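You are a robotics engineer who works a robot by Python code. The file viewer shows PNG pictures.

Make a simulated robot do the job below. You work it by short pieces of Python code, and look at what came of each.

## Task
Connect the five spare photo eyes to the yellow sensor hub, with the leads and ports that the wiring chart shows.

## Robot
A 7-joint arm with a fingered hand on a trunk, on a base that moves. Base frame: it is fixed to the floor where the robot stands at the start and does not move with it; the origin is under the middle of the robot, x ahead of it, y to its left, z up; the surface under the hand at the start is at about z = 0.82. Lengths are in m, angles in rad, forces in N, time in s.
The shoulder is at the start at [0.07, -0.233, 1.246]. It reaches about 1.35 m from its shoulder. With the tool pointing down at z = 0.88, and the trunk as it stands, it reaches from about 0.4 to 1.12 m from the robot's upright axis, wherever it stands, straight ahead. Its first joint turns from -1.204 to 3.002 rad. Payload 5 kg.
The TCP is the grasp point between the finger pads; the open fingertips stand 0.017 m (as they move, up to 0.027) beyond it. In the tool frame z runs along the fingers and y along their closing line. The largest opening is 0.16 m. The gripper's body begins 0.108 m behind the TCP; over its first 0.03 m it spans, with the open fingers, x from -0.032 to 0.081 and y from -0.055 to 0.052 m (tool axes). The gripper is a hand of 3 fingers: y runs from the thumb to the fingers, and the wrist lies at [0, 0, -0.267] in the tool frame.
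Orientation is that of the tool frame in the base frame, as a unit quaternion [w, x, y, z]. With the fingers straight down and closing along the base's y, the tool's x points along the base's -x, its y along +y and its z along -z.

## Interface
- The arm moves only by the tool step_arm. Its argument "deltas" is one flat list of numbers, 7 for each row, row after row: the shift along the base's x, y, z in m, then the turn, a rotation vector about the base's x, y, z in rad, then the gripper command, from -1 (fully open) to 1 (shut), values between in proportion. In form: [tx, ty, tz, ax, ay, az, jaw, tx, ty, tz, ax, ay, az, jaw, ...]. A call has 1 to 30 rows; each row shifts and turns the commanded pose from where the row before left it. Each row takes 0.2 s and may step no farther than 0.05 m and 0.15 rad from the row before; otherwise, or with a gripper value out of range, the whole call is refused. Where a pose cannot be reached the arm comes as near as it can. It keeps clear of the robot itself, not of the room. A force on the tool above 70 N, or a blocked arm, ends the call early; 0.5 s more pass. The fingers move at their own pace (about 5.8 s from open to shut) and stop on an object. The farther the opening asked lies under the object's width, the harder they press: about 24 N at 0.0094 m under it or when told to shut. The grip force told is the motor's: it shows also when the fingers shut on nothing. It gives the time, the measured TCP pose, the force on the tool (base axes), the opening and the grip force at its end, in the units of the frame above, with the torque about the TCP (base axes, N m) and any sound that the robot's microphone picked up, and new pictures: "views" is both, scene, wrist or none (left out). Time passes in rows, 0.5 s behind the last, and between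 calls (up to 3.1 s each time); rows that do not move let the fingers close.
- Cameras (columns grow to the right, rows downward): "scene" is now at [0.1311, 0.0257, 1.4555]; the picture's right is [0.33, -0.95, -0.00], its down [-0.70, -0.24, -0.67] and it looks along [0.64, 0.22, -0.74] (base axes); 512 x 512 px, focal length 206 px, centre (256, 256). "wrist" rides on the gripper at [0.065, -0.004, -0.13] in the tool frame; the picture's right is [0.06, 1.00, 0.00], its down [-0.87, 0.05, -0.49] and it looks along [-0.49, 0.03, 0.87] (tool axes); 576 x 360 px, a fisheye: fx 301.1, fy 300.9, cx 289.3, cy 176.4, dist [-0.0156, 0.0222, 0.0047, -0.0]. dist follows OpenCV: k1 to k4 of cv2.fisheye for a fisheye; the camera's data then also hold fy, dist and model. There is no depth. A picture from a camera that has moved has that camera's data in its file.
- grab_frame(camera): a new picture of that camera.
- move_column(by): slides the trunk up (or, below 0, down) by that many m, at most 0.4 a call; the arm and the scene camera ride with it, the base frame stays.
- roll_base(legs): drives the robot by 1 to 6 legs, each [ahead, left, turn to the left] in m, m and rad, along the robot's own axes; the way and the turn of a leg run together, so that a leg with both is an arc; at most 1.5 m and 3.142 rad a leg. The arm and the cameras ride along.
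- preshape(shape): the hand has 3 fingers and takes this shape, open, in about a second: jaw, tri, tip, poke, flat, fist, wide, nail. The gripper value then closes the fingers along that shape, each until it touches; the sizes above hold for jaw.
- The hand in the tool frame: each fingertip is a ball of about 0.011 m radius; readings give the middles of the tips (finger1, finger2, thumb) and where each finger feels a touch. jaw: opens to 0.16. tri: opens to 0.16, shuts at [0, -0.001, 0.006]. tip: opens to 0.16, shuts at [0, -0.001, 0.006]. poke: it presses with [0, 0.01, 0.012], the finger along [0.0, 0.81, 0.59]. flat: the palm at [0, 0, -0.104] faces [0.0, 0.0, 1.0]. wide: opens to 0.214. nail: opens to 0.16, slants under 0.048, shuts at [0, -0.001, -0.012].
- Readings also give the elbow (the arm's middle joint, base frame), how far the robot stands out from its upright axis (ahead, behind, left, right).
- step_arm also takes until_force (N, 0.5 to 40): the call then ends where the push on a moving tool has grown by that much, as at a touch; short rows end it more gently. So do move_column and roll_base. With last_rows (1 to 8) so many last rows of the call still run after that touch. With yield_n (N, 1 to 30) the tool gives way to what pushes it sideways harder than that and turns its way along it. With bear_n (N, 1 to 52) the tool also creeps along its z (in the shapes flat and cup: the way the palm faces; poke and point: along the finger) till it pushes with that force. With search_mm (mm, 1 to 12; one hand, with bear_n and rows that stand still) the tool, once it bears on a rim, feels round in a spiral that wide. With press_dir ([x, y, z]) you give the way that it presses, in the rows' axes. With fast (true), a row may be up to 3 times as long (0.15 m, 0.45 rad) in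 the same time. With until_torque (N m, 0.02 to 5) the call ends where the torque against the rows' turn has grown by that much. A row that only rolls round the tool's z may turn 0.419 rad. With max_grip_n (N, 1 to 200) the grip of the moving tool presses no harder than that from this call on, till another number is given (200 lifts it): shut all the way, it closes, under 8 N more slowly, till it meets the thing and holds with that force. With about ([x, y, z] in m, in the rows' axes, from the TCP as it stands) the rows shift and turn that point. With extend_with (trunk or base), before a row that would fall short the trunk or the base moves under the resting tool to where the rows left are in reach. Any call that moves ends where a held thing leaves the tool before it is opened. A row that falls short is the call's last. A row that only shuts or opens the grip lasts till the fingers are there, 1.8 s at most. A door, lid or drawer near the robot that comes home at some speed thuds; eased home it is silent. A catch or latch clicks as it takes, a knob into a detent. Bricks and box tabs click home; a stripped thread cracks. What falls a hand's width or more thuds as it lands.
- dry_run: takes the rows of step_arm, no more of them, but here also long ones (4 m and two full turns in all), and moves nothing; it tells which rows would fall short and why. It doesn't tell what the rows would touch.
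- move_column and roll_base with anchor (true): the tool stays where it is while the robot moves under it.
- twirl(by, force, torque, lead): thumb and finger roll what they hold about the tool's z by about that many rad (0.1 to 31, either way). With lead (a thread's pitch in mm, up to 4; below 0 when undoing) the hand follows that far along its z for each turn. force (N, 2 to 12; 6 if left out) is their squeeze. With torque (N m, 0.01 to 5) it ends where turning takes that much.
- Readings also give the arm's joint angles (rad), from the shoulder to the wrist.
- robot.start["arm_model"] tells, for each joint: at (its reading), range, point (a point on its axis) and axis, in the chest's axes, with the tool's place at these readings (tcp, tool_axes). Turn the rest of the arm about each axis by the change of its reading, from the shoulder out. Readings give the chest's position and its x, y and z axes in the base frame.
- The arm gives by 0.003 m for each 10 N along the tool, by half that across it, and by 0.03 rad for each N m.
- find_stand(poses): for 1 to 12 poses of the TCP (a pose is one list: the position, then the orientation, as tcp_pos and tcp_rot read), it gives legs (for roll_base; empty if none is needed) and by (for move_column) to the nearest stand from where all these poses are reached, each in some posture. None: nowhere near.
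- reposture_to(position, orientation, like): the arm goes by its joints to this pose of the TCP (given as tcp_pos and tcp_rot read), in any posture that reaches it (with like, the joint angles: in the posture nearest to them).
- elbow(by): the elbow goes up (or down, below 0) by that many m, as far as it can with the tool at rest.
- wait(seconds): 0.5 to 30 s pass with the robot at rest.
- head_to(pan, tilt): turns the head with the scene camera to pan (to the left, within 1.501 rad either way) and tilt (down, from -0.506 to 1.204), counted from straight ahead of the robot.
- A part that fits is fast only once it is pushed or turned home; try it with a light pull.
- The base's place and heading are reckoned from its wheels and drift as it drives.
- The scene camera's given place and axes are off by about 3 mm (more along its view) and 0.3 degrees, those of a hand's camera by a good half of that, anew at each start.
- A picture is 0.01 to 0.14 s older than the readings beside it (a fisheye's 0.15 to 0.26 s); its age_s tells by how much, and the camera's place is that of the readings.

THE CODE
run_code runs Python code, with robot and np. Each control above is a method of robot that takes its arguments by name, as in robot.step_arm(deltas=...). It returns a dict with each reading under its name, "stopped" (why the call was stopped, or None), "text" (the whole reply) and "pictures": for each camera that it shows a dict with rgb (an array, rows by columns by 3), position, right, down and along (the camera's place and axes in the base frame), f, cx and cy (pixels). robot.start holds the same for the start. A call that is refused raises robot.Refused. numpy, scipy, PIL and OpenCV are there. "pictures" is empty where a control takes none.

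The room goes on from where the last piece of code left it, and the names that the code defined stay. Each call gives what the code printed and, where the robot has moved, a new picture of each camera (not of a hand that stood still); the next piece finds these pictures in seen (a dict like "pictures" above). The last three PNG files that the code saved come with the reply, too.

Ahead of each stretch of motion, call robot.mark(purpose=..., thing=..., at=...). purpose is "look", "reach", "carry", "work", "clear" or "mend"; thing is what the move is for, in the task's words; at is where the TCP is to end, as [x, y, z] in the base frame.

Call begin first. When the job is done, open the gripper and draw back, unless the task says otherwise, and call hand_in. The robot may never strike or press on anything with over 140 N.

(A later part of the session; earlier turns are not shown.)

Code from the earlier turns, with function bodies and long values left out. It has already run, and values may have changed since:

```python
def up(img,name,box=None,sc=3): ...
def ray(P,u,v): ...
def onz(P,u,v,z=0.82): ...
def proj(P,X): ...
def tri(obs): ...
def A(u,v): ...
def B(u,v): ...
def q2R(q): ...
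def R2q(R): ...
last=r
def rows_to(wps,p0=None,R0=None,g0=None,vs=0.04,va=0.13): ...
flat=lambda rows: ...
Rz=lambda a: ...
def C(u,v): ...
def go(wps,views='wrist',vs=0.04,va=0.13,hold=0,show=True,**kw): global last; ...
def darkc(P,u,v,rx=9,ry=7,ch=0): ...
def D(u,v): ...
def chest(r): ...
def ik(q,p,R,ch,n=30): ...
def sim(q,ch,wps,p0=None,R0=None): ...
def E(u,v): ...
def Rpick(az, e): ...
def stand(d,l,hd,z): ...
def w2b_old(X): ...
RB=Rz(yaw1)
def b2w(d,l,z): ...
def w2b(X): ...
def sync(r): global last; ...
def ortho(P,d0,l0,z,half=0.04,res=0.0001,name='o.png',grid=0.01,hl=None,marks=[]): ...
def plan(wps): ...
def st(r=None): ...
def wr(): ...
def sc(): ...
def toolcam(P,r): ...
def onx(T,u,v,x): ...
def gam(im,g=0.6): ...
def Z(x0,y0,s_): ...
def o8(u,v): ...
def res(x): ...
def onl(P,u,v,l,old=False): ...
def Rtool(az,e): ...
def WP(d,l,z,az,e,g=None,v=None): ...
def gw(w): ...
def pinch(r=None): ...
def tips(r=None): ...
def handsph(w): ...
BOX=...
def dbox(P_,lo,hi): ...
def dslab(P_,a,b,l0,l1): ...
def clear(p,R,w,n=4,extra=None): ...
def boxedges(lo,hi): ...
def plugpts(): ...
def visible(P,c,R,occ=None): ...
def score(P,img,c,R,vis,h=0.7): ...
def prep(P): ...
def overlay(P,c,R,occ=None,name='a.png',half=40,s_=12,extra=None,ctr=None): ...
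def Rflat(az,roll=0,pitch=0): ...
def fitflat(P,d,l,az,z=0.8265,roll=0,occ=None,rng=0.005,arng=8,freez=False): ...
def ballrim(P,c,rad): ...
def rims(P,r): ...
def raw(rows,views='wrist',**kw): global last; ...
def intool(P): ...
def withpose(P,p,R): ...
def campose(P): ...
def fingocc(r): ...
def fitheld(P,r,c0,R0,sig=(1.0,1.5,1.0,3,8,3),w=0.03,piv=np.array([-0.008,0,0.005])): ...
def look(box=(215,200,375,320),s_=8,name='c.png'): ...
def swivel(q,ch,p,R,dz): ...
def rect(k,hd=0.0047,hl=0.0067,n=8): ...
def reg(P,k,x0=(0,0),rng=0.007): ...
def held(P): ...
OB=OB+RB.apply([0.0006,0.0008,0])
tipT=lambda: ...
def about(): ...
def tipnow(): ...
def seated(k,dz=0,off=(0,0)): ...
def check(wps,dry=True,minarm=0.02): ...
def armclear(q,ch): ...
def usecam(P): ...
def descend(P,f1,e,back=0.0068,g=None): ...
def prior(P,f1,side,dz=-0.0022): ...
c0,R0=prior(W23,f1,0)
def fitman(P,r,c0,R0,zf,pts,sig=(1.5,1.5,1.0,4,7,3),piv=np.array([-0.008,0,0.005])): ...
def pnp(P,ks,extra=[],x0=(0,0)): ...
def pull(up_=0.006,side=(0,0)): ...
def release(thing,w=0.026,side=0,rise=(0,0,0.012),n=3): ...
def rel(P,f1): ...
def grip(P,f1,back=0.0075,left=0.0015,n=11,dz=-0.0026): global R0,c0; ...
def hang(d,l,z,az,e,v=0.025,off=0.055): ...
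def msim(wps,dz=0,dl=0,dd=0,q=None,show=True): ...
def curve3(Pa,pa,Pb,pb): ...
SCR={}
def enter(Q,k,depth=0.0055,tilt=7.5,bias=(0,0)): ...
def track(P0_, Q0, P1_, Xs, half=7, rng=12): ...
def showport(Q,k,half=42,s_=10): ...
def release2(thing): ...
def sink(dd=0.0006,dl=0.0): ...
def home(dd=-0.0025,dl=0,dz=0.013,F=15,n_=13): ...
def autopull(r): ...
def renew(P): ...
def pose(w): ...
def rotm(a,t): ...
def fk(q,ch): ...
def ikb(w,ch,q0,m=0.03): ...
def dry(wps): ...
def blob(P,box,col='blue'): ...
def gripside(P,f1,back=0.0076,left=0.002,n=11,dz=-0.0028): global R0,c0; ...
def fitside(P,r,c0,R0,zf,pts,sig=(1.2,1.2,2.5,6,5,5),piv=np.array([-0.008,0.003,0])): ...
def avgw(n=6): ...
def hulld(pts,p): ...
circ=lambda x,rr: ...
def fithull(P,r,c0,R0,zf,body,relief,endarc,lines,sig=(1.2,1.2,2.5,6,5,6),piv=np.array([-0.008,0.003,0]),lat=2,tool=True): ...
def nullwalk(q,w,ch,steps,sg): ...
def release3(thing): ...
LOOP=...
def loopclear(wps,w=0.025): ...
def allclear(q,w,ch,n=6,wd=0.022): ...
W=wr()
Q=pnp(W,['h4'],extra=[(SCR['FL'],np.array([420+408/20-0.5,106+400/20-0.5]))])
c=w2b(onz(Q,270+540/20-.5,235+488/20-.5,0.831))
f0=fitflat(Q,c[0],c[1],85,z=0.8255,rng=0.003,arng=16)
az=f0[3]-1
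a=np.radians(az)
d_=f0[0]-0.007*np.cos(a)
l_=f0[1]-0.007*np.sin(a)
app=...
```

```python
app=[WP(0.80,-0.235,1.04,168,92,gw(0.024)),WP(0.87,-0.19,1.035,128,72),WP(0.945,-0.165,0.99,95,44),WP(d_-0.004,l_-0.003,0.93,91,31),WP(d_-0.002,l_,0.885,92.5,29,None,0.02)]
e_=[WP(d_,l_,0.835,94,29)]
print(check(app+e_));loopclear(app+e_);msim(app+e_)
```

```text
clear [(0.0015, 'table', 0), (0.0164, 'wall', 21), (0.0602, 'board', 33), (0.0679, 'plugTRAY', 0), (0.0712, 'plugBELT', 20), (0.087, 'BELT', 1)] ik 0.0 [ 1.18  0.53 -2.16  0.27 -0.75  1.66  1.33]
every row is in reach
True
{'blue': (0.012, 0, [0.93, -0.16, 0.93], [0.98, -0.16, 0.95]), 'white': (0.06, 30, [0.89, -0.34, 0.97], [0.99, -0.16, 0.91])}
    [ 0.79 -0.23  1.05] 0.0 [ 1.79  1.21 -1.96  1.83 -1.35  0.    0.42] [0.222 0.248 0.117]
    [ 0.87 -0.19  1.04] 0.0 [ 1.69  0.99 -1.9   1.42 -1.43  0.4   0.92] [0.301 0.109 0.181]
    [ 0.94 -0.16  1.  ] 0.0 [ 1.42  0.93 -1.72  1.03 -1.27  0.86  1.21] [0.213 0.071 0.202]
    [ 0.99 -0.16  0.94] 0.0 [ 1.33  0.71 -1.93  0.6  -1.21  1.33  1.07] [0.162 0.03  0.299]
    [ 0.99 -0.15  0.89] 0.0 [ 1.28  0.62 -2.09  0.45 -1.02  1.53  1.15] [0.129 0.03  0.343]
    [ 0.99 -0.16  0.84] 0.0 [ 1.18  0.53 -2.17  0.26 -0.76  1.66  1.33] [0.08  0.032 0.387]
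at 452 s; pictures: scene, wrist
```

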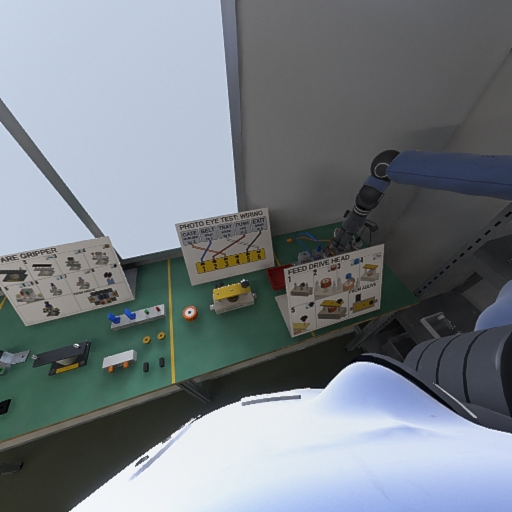

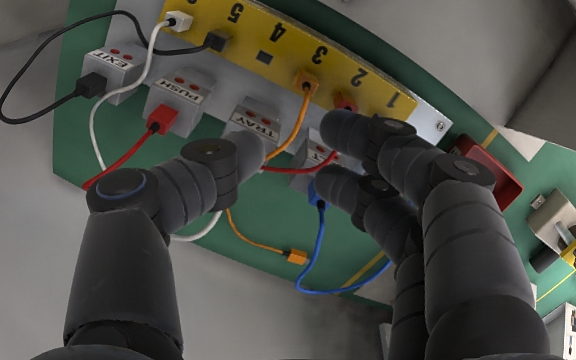

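```python
robot.mark(purpose="reach", thing="free plug of the orange lead", at=list(e_[0][0]))
r=go(app,va=0.12,vs=0.03,hold=1);st()
W=wr();f1=fitflat(W,f0[0],f0[1],f0[3],z=0.8255,rng=0.006,arng=8);rel(W,f1)
up(gam(W['rgb']),'w.png',(0,0,576,360),2.5)
overlay(W,b2w(*f1[:3]),Rflat(f1[3]),None,half=42,s_=10);
```

```text
stop: None | tcp [1.0053 0.0392 0.8955] err [-0.0003 -0.0001  0.001 ] rerr [ 0.0016  0.0091 -0.0006] F [0.4, 0.7, 0.6] M [0.01, -0.03, 0.01] w 0.0229 ff 0.0 q [1.304, 0.688, -2.04, 0.576, -0.953, 1.45, 1.236]
    ['fingertips: [[0.0154, 0.0227, 0.006], [-0.0143, 0.0222, 0.0078], [0.0009, -0.0241, 0.0049]]', 'elbow: [0.6616, -0.1185, 1.3127]', "joints allow a turn about the tool's z of: [1.92, -6.109]"]
bench tcp [ 0.987  -0.155   0.8955] elbow [ 0.6199 -0.2455  1.3127] chest z 1.4482
[ 0.9907 -0.146   0.8255 95.9261  7.3734] pinch along/left/up [-0.0082  0.003   0.0602]
at 457 s; pictures: scene, wrist, w.png, a.png
```

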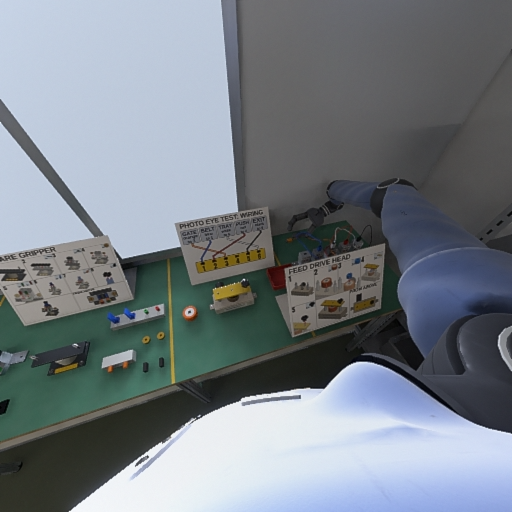

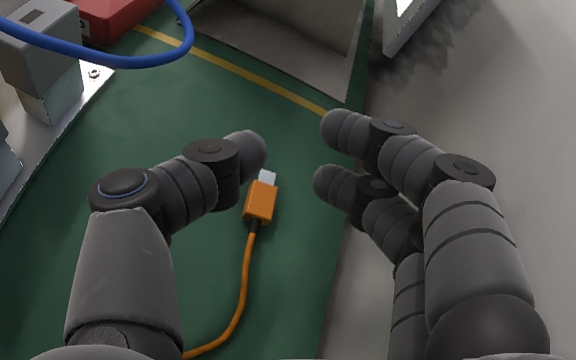

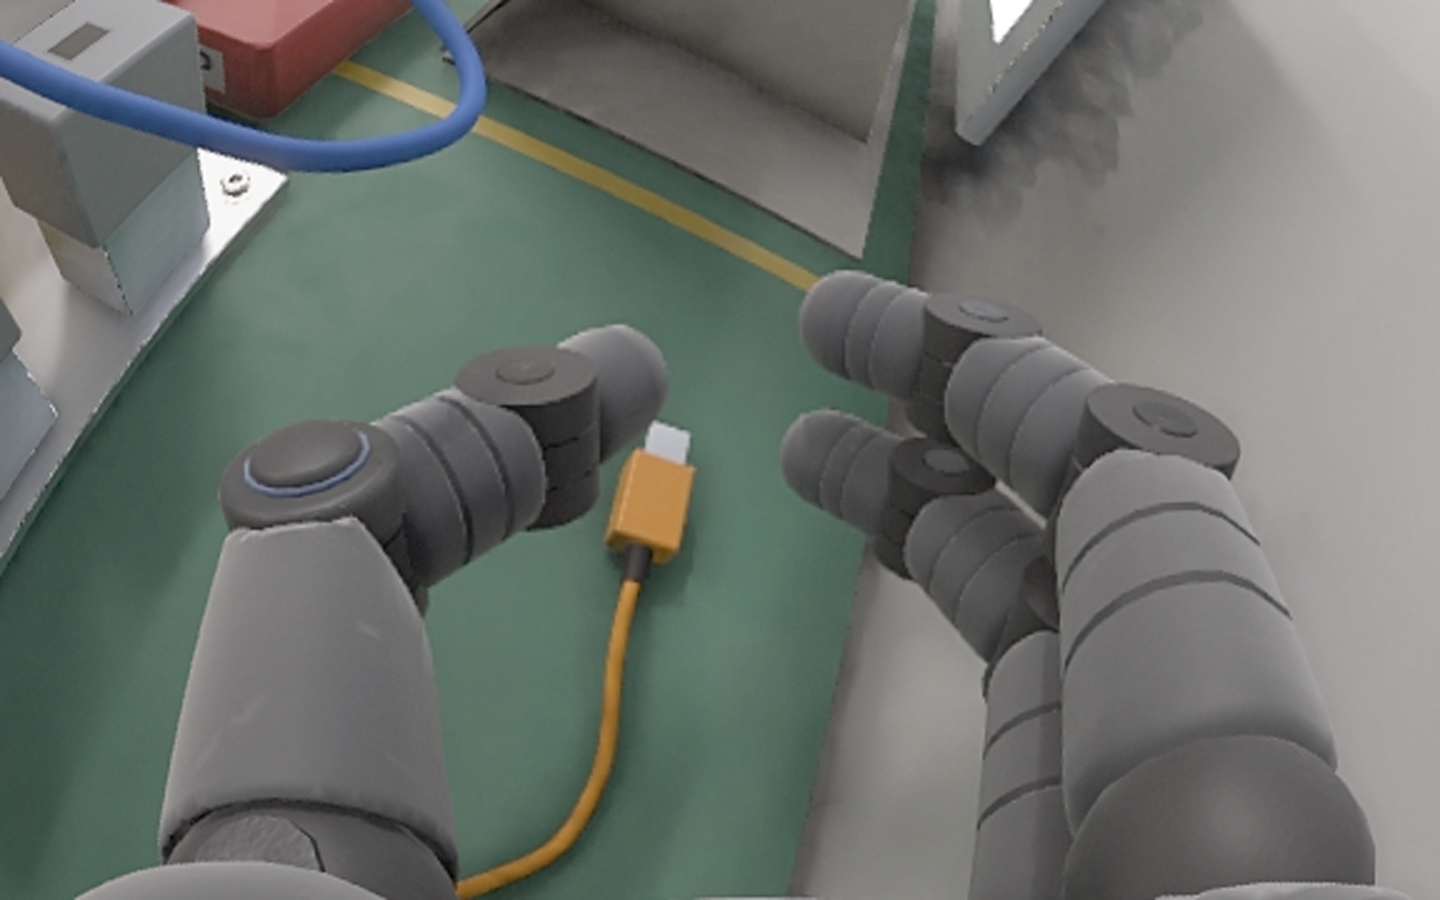

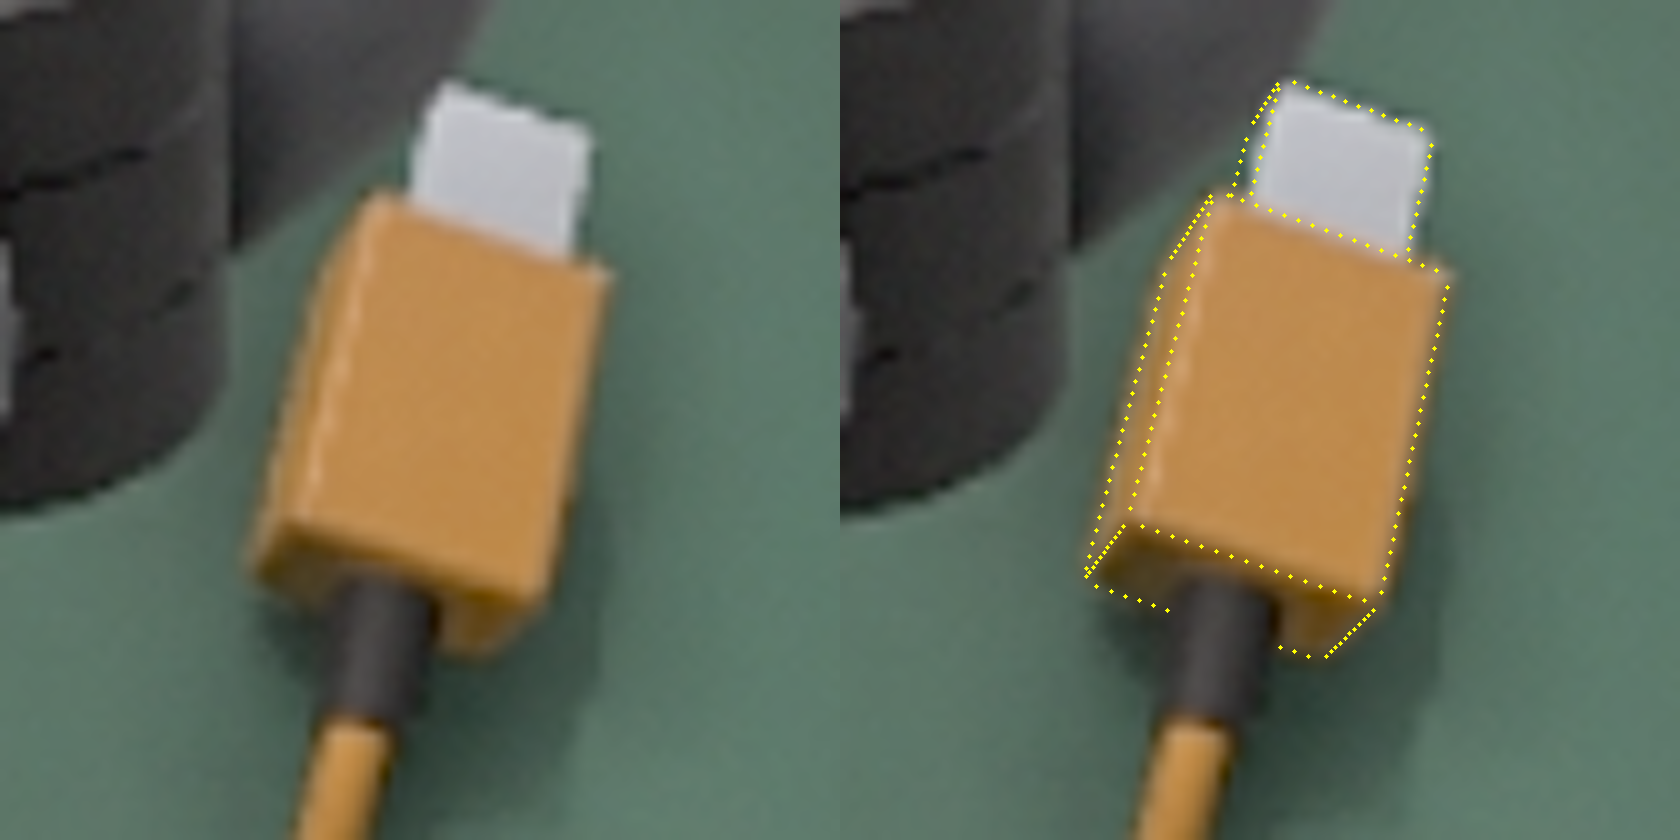

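```python
f1b=f1.copy();f1b[3]=95.3
r=descend(W,f1b,29,back=0.0074)
W=wr();f1=fitflat(W,f1[0],f1[1],f1[3],z=0.8255,rng=0.003,arng=4);rel(W,f1)
overlay(W,b2w(*f1[:3]),Rflat(f1[3]),None,half=60,s_=7);
```

```text
clear [(0.0035, 'table', 0), (0.0151, 'wall', 21), (0.0886, 'BELT', 1), (0.0895, 'board', 41), (0.099, 'plugBELT', 1), (0.0997, 'GATE', 1)] ik 0.0 [ 1.21  0.56 -2.17  0.34 -0.72  1.63  1.36]
every row is in reach
stop: stopped in row 11: the force on the tool changed by as much as was asked; the commanded pose now lies on the row's line, as far along as the tool got | tcp [1.0085 0.042  0.8433] err [0.0005 0.0018 0.0058] rerr [ 0.0016 -0.0059 -0.003 ] F [-0.2, 0.2, 1.5] M [-0.01, 0.0, -0.01] w 0.0247 ff 0.1 q [1.223, 0.602, -2.133, 0.422, -0.684, 1.574, 1.393]
    ['fingertips: [[0.0154, 0.0227, 0.006], [-0.0143, 0.0222, 0.0078], [0.0, -0.0237, 0.0041]]', 'touch: [-, -, [-0.0074, -0.0269, 0.0179]]', 'elbow: [0.6668, -0.0797, 1.2663]', "joints allow a turn about the tool's z of: [1.571, -5.76]", "stopped in row 11: the force on the tool changed by as much as was asked; the commanded pose now lies on the row's line, as far along as the tool got"]
[ 0.9923 -0.1516  0.8339] [[ 1.004  -0.1352  0.8606]
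 [ 1.0163 -0.1459  0.8358]
 [ 0.9691 -0.1557  0.8331]]
[ 0.9919 -0.1454  0.8255 96.3281  7.5095] pinch along/left/up [-0.0083  0.0008  0.009 ]
at 461 s; pictures: scene, wrist, a.png
```

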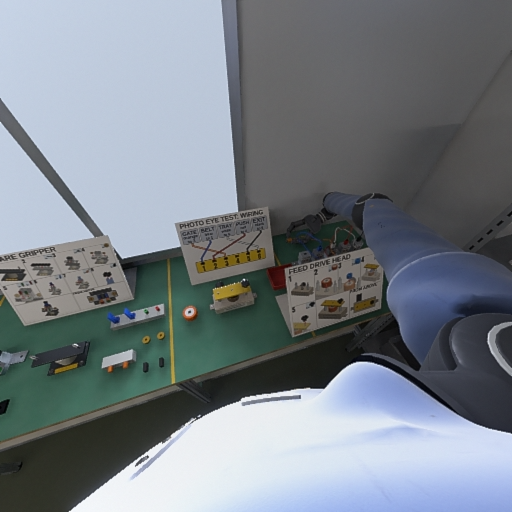

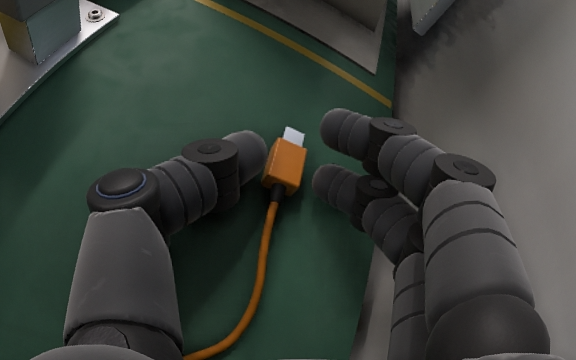

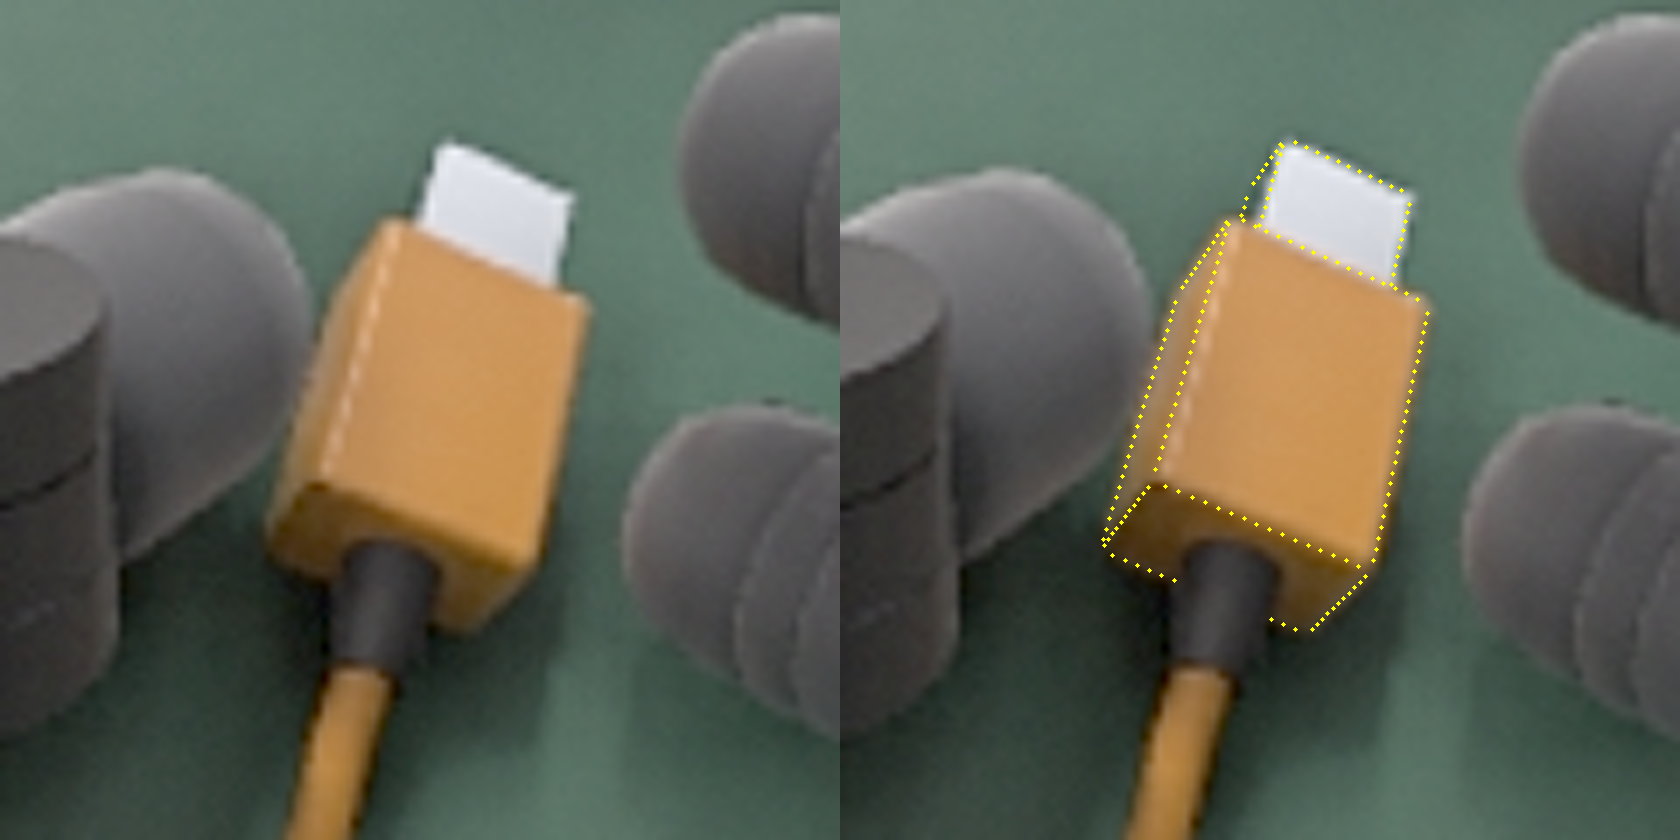

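```python
r=grip(W,f1,back=0.0074,left=0.001,dz=-0.003)
W1=wr();up(gam(W1['rgb']),'w.png',(225,105,345,225),8)
if r['width']>0.005:
    robot.mark(purpose="carry", thing="free plug of the orange lead, to the GATE photo eye", at=list(WP(0.816,-0.1437,0.93,184,109)[0]))
    r=raw([[-0.001,-0.001,0.007,0,0,0,1]]*5)
    W=wr();hc,hR=fitheld(W,last,c0,R0);held(W)
    zf=overlay(intool(W),hc,hR,None,half=42,s_=10)
```

```text
[ 0.9919 -0.1454  0.8255 96.3281  7.5095] pinch along/left/up [-0.0083  0.0008  0.009 ]
wrist_force: [-1.0, -1.3, 3.4] | mean force: [-0.82, -0.42, 2.81] | moment: [0.03, -0.04, 0.0] | width: 0.0145 | finger_force: 11.3 | fingertips: [[0.0142, 0.0108, 0.0043], [-0.0151, 0.0155, 0.0053], [0.0003, -0.0159, 0.0028]] | touch: [-, [-0.012, 0.0093, 0.0054], [-0.0032, -0.0063, 0.0032]] | joint angles: [1.216, 0.597, -2.133, 0.408, -0.674, 1.581, 1.398]
pinch [ 0.9924 -0.1531  0.8312] Fb [-1.2258 -1.0897  3.4   ]
[[ 0.9939 -0.1419  0.8537]
 [ 1.0108 -0.1517  0.8313]
 [ 0.9761 -0.1561  0.8339]]
wrist_force: [-0.3, 0.0, -0.1] | moment: [0.03, 0.02, -0.01] | width: 0.0137 | finger_force: 10.9 | fingertips: [[0.0153, 0.009, 0.0041], [-0.0151, 0.0155, 0.0053], [0.0003, -0.0159, 0.0028]] | touch: [-, [-0.0121, 0.0093, 0.0048], [-0.0037, -0.0061, 0.0042]] | joint angles: [1.292, 0.672, -2.114, 0.56, -0.77, 1.504, 1.342]
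pinch [ 0.9863 -0.1569  0.8676] Fb [-0.2947  0.0562 -0.1   ]
-6.648 [ 0.6  1.3  0.4 -4.6 -0.1 -0.6] tip [0.0018 0.0043 0.0371]
-6.517 [ 0.6  1.3  0.4 -5.2 -0.1 -0.8] tip [0.0018 0.0044 0.0371]
-6.494 [ 0.6  1.3  0.4 -5.6 -0.4 -0.5] tip [0.0019 0.0044 0.0371]
tip [ 0.9859 -0.1242  0.8615] axis [-0.1015  0.9948  0.0005] wide [-0.9915 -0.1011 -0.0823]
at 464 s; pictures: scene, wrist, w.png, a.png
```

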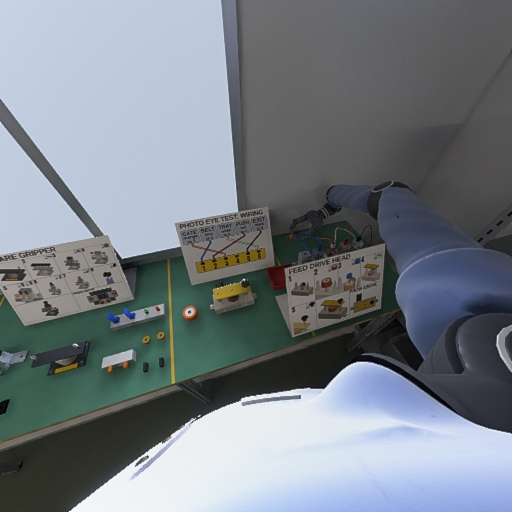

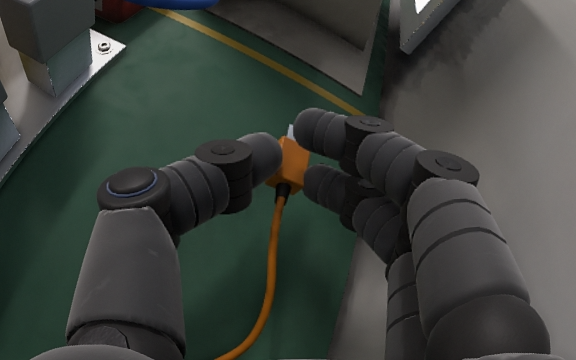

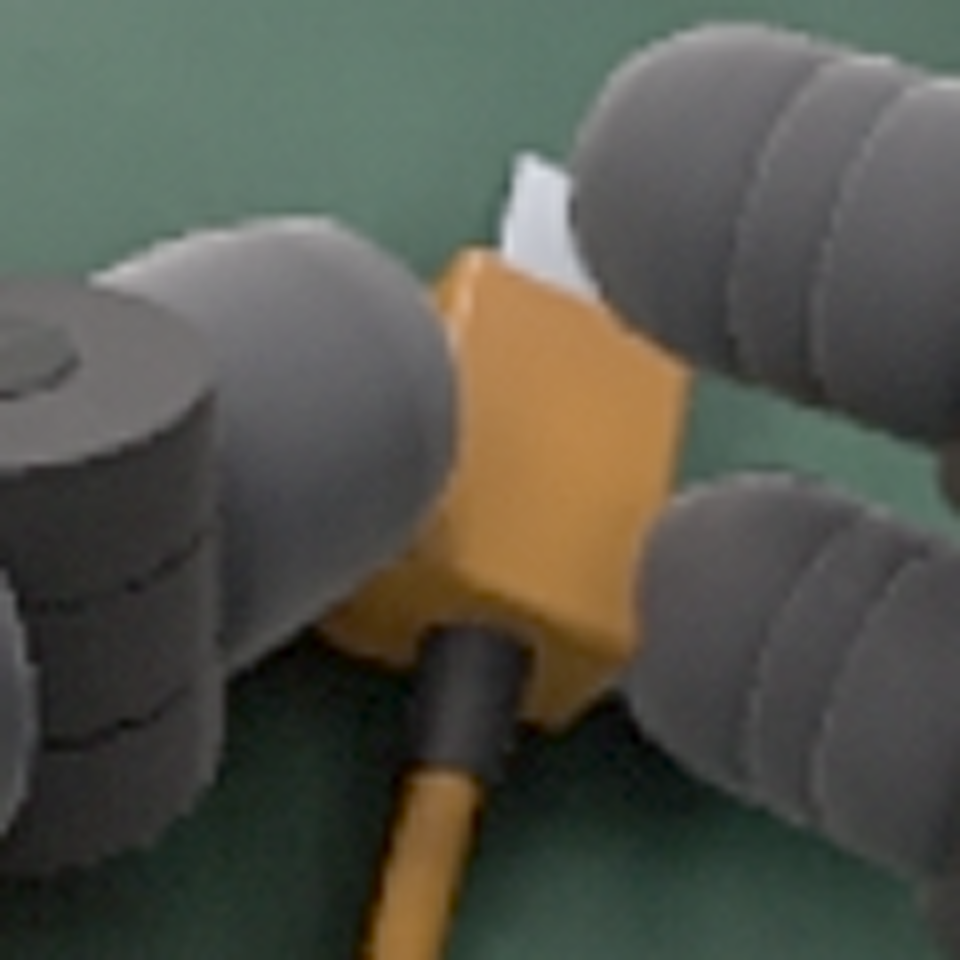

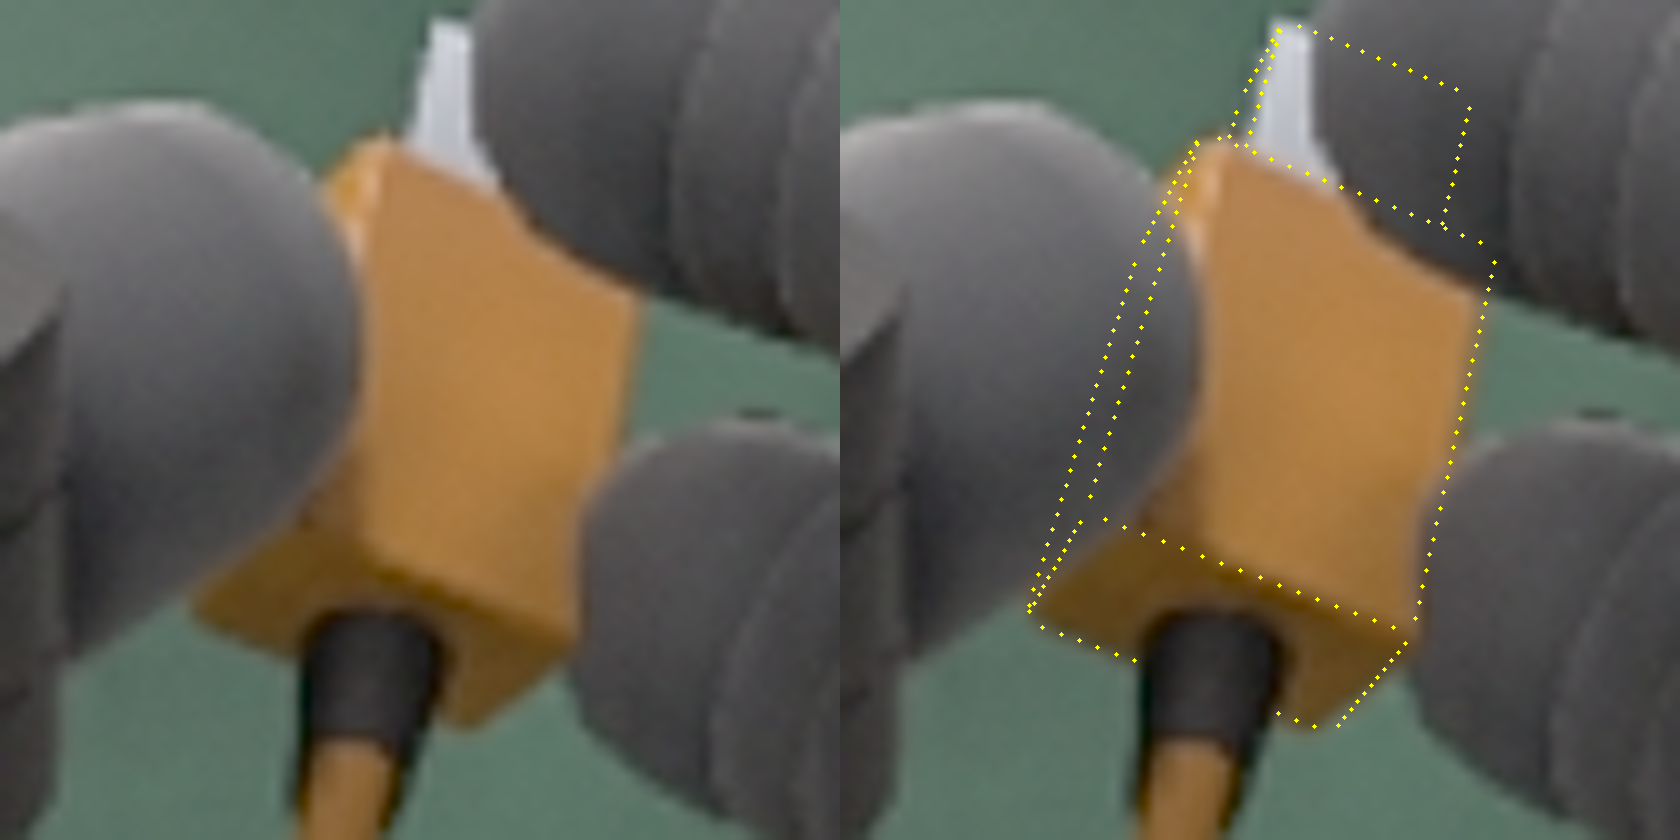

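```python
def camat(wp,W):
    T=intool(W);Q=dict(W);p,R=wp[:2]
    Q['position']=p+R.apply(T['position'])
    for k in('right','down','along'):Q[k]=R.apply(T[k])
    return Q
from PIL import Image,ImageDraw
def simview(wp,name):
    Q=camat(wp,W);im=Image.fromarray(gam(W['rgb'])).resize((1152,720));D=ImageDraw.Draw(im)
    for k in ('GATE','h4','BELT','h1'):
        X,_=rect(k,n=6)
        for u,v in proj(Q,RB.apply(X)+OB)*2:D.ellipse((u-1,v-1,u+1,v+1),fill='yellow' if k in('GATE','h4') else 'cyan')
    u,v=proj(Q,b2w(*SCR['FL']))[0]*2;D.ellipse((u-4,v-4,u+4,v+4),fill='red')
    uv=proj(Q,RB.apply(LOOP['blue'])+OB)*2;D.line([tuple(x) for x in uv],fill='blue',width=4)
    im.save(name)
    Ts=np.array(last['fingertips']);print(name,np.array([w2b(wp[0]+wp[1].apply(t)) for t in Ts]),'tip',w2b(wp[0]+wp[1].apply(hc+hR.apply([0.025,0,0]))))
simview(WP(0.816,-0.165,0.985,184,109),'s1.png')
simview(WP(0.816,-0.165,0.955,184,109),'s2.png')
simview(WP(0.816,-0.147,0.948,184,109),'s3.png')
wp=WP(0.816,-0.147,0.948,184,109);S_=handsph(0.014)
print(np.round(np.c_[RB.inv().apply(wp[1].apply(S_[:,:3])+wp[0]-OB),S_[:,3:]],3))
```

```text
s1.png [[ 0.7916 -0.1661  0.9781]
 [ 0.8147 -0.1465  0.9852]
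 [ 0.8145 -0.1816  0.987 ]] tip [ 0.8157 -0.1634  0.9515]
s2.png [[ 0.7916 -0.1661  0.9481]
 [ 0.8147 -0.1465  0.9552]
 [ 0.8145 -0.1816  0.957 ]] tip [ 0.8157 -0.1634  0.9215]
s3.png [[ 0.7916 -0.1481  0.9411]
 [ 0.8147 -0.1285  0.9482]
 [ 0.8145 -0.1636  0.95  ]] tip [ 0.8157 -0.1454  0.9145]
[[ 0.817 -0.167  0.948  0.012  0.   ]
 [ 0.817 -0.169  0.952  0.012  0.   ]
 [ 0.817 -0.17   0.955  0.012  0.   ]
 [ 0.816 -0.172  0.958  0.012  0.   ]
 [ 0.816 -0.173  0.961  0.012  0.   ]
 [ 0.816 -0.175  0.964  0.012  0.   ]
 [ 0.816 -0.177  0.968  0.012  0.   ]
 [ 0.815 -0.178  0.971  0.012  0.   ]
 [ 0.815 -0.178  0.971  0.014  1.   ]
 [ 0.815 -0.182  0.976  0.014  1.   ]
 [ 0.815 -0.185  0.981  0.014  1.   ]
 [ 0.815 -0.189  0.987  0.014  1.   ]
 [ 0.815 -0.192  0.992  0.014  1.   ]
 [ 0.815 -0.195  0.998  0.014  1.   ]
 [ 0.815 -0.199  1.003  0.014  1.   ]
 [ 0.815 -0.202  1.008  0.014  1.   ]
 [ 0.815 -0.202  1.008  0.014  2.   ]
 [ 0.811 -0.2    1.016  0.014  2.   ]
 [ 0.807 -0.198  1.024  0.014  2.   ]
 [ 0.803 -0.196  1.032  0.014  2.   ]
 [ 0.799 -0.194  1.04   0.014  2.   ]
 [ 0.795 -0.192  1.048  0.014  2.   ]
 [ 0.791 -0.19   1.056  0.014  2.   ]
 [ 0.787 -0.188  1.064  0.014  2.   ]
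 [ 0.789 -0.141  0.938  0.011 10.   ]
 [ 0.787 -0.138  0.941  0.011 10.   ]
 [ 0.785 -0.136  0.943  0.011 10.   ]
 [ 0.783 -0.133  0.945  0.011 10.   ]
 [ 0.781 -0.131  0.947  0.011 10.   ]
 [ 0.778 -0.128  0.949  0.011 10.   ]
 [ 0.776 -0.126  0.952  0.011 10.   ]
 [ 0.774 -0.123  0.954  0.011 10.   ]
 [ 0.774 -0.123  0.954  0.012 11.   ]
 [ 0.771 -0.121  0.959  0.012 11.   ]
 [ 0.768 -0.119  0.964  0.012 11.   ]
 [ 0.765 -0.117  0.969  0.012 11.   ]
 [ 0.762 -0.115  0.974  0.012 11.   ]
 [ 0.759 -0.112  0.979  0.012 11.   ]
 [ 0.756 -0.11   0.984  0.012 11.   ]
 [ 0.753 -0.108  0.989  0.012 11.   ]
 [ 0.753 -0.108  0.989  0.012 12.   ]
 [ 0.751 -0.11   0.998  0.012 12.   ]
 [ 0.749 -0.112  1.007  0.012 12.   ]
 [ 0.747 -0.114  1.015  0.012 12.   ]
 [ 0.746 -0.117  1.024  0.012 12.   ]
 [ 0.744 -0.119  1.033  0.012 12.   ]
 [ 0.742 -0.121  1.041  0.012 12.   ]
 [ 0.74  -0.123  1.05   0.012 12.   ]
 [ 0.815 -0.127  0.947  0.011 20.   ]
 [ 0.813 -0.125  0.95   0.011 20.   ]
 [ 0.81  -0.122  0.952  0.011 20.   ]
 [ 0.808 -0.12   0.954  0.011 20.   ]
 [ 0.806 -0.117  0.956  0.011 20.   ]
 [ 0.804 -0.115  0.959  0.011 20.   ]
 [ 0.802 -0.112  0.961  0.011 20.   ]
 [ 0.8   -0.11   0.963  0.011 20.   ]
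 [ 0.8   -0.11   0.963  0.012 21.   ]
 [ 0.797 -0.107  0.968  0.012 21.   ]
 [ 0.794 -0.105  0.973  0.012 21.   ]
 [ 0.791 -0.103  0.978  0.012 21.   ]
 [ 0.788 -0.101  0.983  0.012 21.   ]
 [ 0.785 -0.099  0.988  0.012 21.   ]
 [ 0.782 -0.096  0.993  0.012 21.   ]
 [ 0.779 -0.094  0.998  0.012 21.   ]
 [ 0.779 -0.094  0.998  0.012 22.   ]
 [ 0.777 -0.096  1.007  0.012 22.   ]
 [ 0.775 -0.099  1.016  0.012 22.   ]
 [ 0.773 -0.101  1.024  0.012 22.   ]
 [ 0.771 -0.103  1.033  0.012 22.   ]
 [ 0.769 -0.105  1.042  0.012 22.   ]
 [ 0.767 -0.107  1.05   0.012 22.   ]
 [ 0.765 -0.109  1.059  0.012 22.   ]
 [ 0.774 -0.175  1.081  0.035 30.   ]
 [ 0.774 -0.175  1.083  0.035 30.   ]
 [ 0.773 -0.175  1.084  0.035 30.   ]
 [ 0.773 -0.175  1.086  0.035 30.   ]
 [ 0.772 -0.175  1.087  0.035 30.   ]
 [ 0.772 -0.175  1.088  0.035 30.   ]
 [ 0.771 -0.175  1.09   0.035 30.   ]
 [ 0.771 -0.175  1.091  0.035 30.   ]
 [ 0.763 -0.152  1.078  0.035 30.   ]
 [ 0.763 -0.152  1.08   0.035 30.   ]
 [ 0.762 -0.152  1.081  0.035 30.   ]
 [ 0.762 -0.152  1.082  0.035 30.   ]
 [ 0.761 -0.152  1.084  0.035 30.   ]
 [ 0.761 -0.153  1.085  0.035 30.   ]
 [ 0.76  -0.153  1.086  0.035 30.   ]
 [ 0.76  -0.153  1.088  0.035 30.   ]
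 [ 0.752 -0.13   1.075  0.035 30.   ]
 [ 0.752 -0.13   1.076  0.035 30.   ]
 [ 0.751 -0.13   1.078  0.035 30.   ]
 [ 0.751 -0.13   1.079  0.035 30.   ]
 [ 0.75  -0.13   1.081  0.035 30.   ]
 [ 0.75  -0.13   1.082  0.035 30.   ]
 [ 0.75  -0.13   1.083  0.035 30.   ]
 [ 0.749 -0.13   1.085  0.035 30.   ]
 [ 0.755 -0.153  1.102  0.031 31.   ]
 [ 0.753 -0.153  1.109  0.031 31.   ]
 [ 0.75  -0.153  1.115  0.031 31.   ]
 [ 0.748 -0.153  1.122  0.031 31.   ]
 [ 0.746 -0.154  1.129  0.031 31.   ]
 [ 0.743 -0.154  1.136  0.031 31.   ]
 [ 0.741 -0.154  1.142  0.031 31.   ]
 [ 0.739 -0.154  1.149  0.031 31.   ]
 [ 0.734 -0.154  1.163  0.04  32.   ]
 [ 0.732 -0.155  1.169  0.04  32.   ]
 [ 0.73  -0.155  1.175  0.04  32.   ]
 [ 0.728 -0.155  1.18   0.04  32.   ]
 [ 0.726 -0.155  1.186  0.04  32.   ]
 [ 0.724 -0.155  1.192  0.04  32.   ]
 [ 0.722 -0.155  1.197  0.04  32.   ]
 [ 0.72  -0.155  1.203  0.04  32.   ]
 [ 0.707 -0.186  1.066  0.018 33.   ]
 [ 0.707 -0.186  1.066  0.018 33.   ]
 [ 0.706 -0.186  1.066  0.018 33.   ]
 [ 0.706 -0.186  1.067  0.018 33.   ]
 [ 0.706 -0.186  1.067  0.018 33.   ]
 [ 0.705 -0.187  1.067  0.018 33.   ]
 [ 0.705 -0.187  1.068  0.018 33.   ]
 [ 0.704 -0.187  1.068  0.018 33.   ]
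 [ 0.795 -0.134  1.095  0.013 34.   ]
 [ 0.794 -0.135  1.097  0.013 34.   ]
 [ 0.794 -0.135  1.099  0.013 34.   ]
 [ 0.793 -0.135  1.101  0.013 34.   ]
 [ 0.792 -0.135  1.103  0.013 34.   ]
 [ 0.792 -0.135  1.105  0.013 34.   ]
 [ 0.791 -0.135  1.107  0.013 34.   ]
 [ 0.79  -0.135  1.109  0.013 34.   ]]
at 464 s; pictures: s1.png, s2.png, s3.png
```

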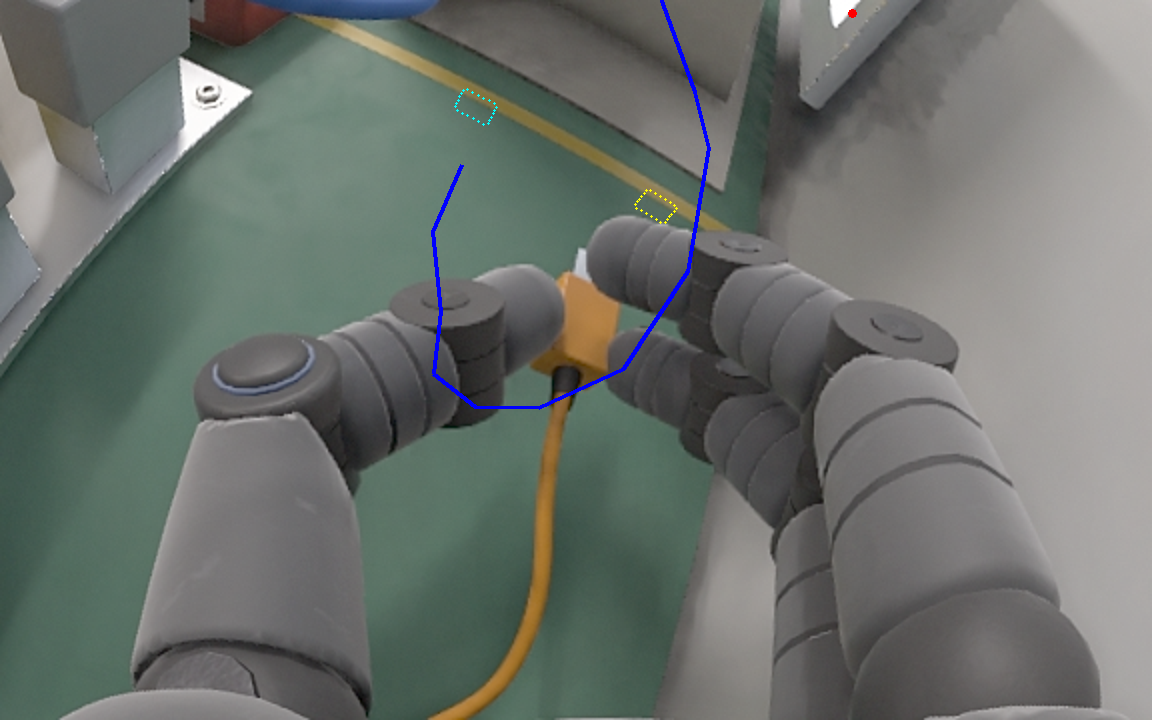

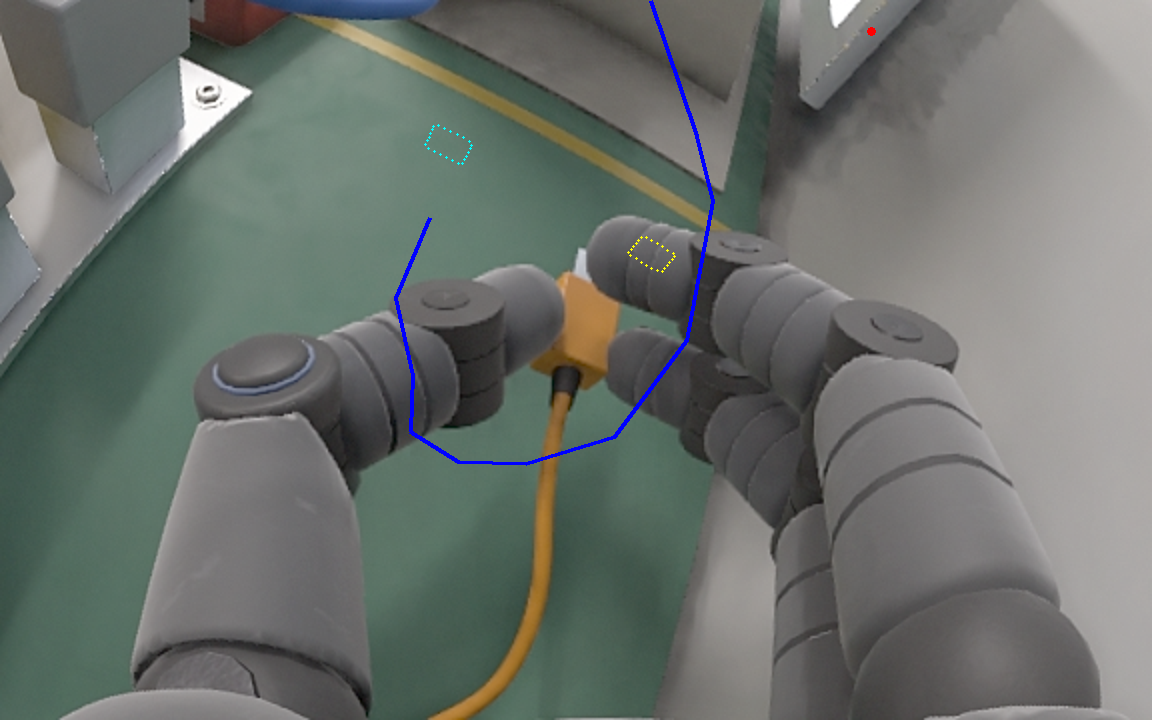

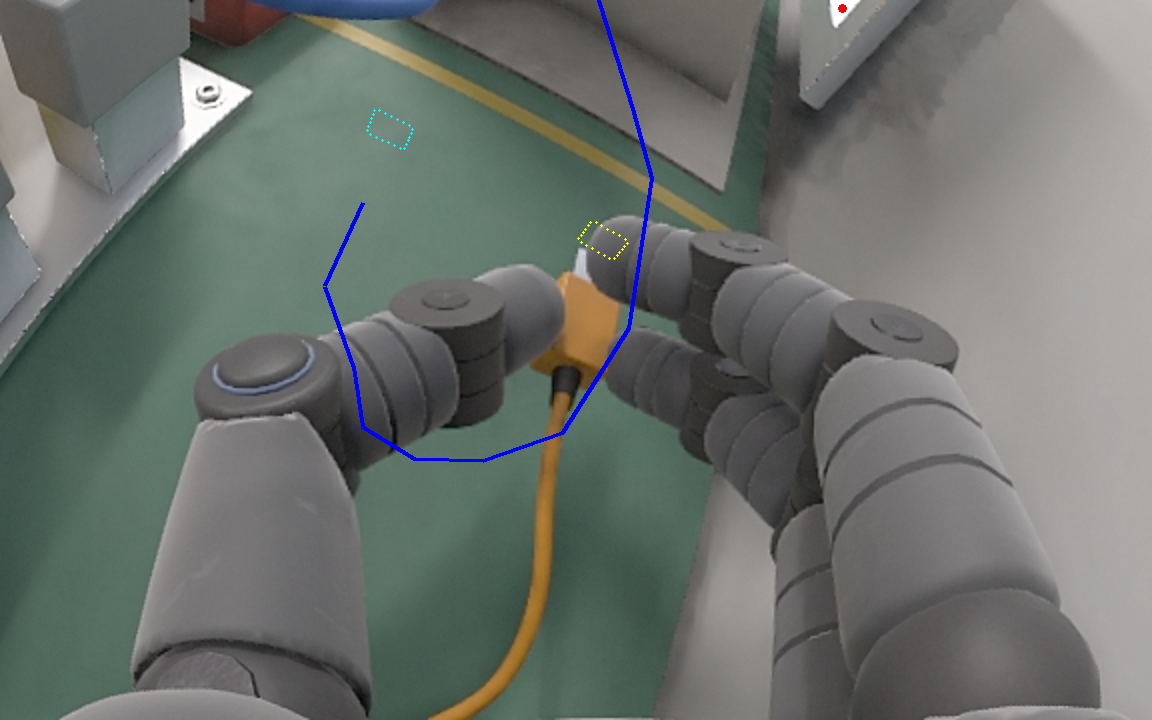

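```python
car=[WP(0.985,-0.162,0.945,90,34),WP(0.955,-0.172,1.005,96,48),WP(0.89,-0.18,1.032,128,74),WP(0.84,-0.172,1.02,166,98),WP(0.816,-0.165,0.99,184,109,None,0.02)]
ok=check(car);print(ok);loopclear(car,0.014);msim(car+[WP(0.816,-0.165,0.95,184,109),WP(0.816,-0.1437,0.94,184,109),WP(0.818,-0.1437,0.92,184,116)])
```

```text
clear [(0.0239, 'wall', 21), (0.0446, 'plugBELT', 0), (0.0489, 'table', 0), (0.0506, 'board', 33), (0.0678, 'GATE', 10), (0.0755, 'BELT', 10)] ik 0.0 [ 1.98  1.21 -2.36  2.03 -0.89 -0.26  0.25]
every row is in reach
True
{'blue': (0.019, 1, [0.93, -0.16, 0.93], [0.98, -0.16, 0.94]), 'white': (0.058, 30, [0.89, -0.34, 0.97], [0.98, -0.16, 0.92])}
    [ 0.98 -0.16  0.95] 0.0 [ 1.39  0.84 -1.9   0.84 -1.    1.18  1.34] [0.174 0.055 0.24 ]
    [ 0.95 -0.17  1.01] 0.0 [ 1.59  0.92 -1.97  1.09 -1.13  0.91  1.32] [0.252 0.066 0.205]
    [ 0.89 -0.18  1.04] 0.0 [ 1.86  0.92 -2.19  1.44 -1.25  0.49  1.01] [0.315 0.104 0.204]
    [ 0.83 -0.17  1.02] 0.0 [ 1.98  1.06 -2.28  1.89 -1.11 -0.05  0.62] [0.211 0.242 0.153]
    [ 0.81 -0.17  0.99] 0.0 [ 1.96  1.21 -2.32  2.03 -0.9  -0.26  0.24] [0.133 0.318 0.114]
    [ 0.81 -0.17  0.95] 0.0 [ 1.89  1.19 -2.34  2.   -0.82 -0.29  0.22] [0.099 0.318 0.119]
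    [ 0.81 -0.15  0.94] 0.0 [ 1.86  1.16 -2.34  2.01 -0.81 -0.32  0.26] [0.091 0.318 0.128]
    [ 0.81 -0.15  0.92] 0.0 [ 1.8   1.2  -2.35  2.04 -0.64 -0.44  0.17] [0.047 0.346 0.116]
at 464 s; pictures: scene, wrist
```

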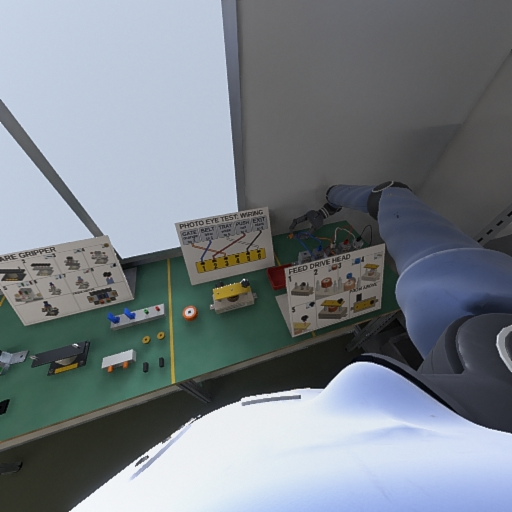

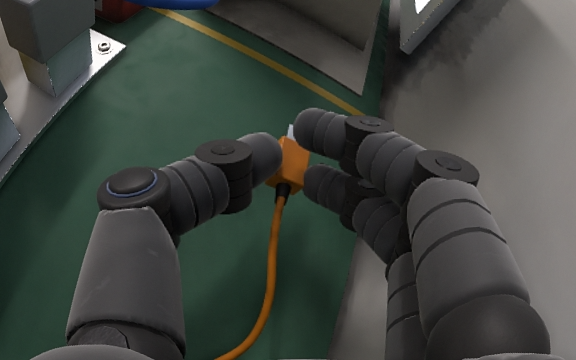

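```python
assert ok
hc0,hR0=hc.copy(),hR
r=go(car,va=0.11,vs=0.028,hold=1);st()
W=avgw(3);hc,hR=fitheld(W,last,c0,R0);held(W)
up(gam(W['rgb']),'w.png',(0,0,576,360),2.5)
zf=overlay(intool(W),hc,hR,None,half=42,s_=10)
P=look((250,170,390,290),8)
```

```text
stop: None | tcp [ 0.829  -0.0054  0.9927] err [-0.0018  0.0012  0.    ] rerr [ 0.0026  0.     -0.0049] F [0.4, 0.2, -0.1] M [0.04, 0.02, -0.02] w 0.0135 ff 11.4 q [1.836, 1.251, -2.159, 2.033, -0.967, -0.279, 0.234]
    ['fingertips: [[0.0153, 0.009, 0.0041], [-0.0151, 0.0155, 0.0053], [0.0005, -0.0167, 0.0042]]', 'touch: [-, [-0.0119, 0.0073, 0.0054], [-0.0041, -0.0073, 0.004]]', 'elbow: [0.4726, -0.3516, 1.4823]', "joints allow a turn about the tool's z of: [2.793, -3.142]"]
bench tcp [ 0.8055 -0.1658  0.9927] elbow [ 0.3906 -0.4391  1.4823] chest z 1.4497
-5.503 [-0.8  0.8 -1.   0.7 -8.4  1.4] tip [0.0045 0.0043 0.0345]
-5.431 [ 0.4  0.8  0.7  1.9  3.6 -0.2] tip [0.0002 0.0032 0.0375]
-5.424 [ 0.4  0.8  0.7  1.9  3.7 -0.3] tip [0.0002 0.0032 0.0375]
tip [ 0.812  -0.1631  0.9577] axis [-0.3124 -0.0608 -0.948 ] wide [ 0.0581 -0.9973  0.0448]
at 469 s; pictures: scene, wrist, w.png, a.png, c.png
```

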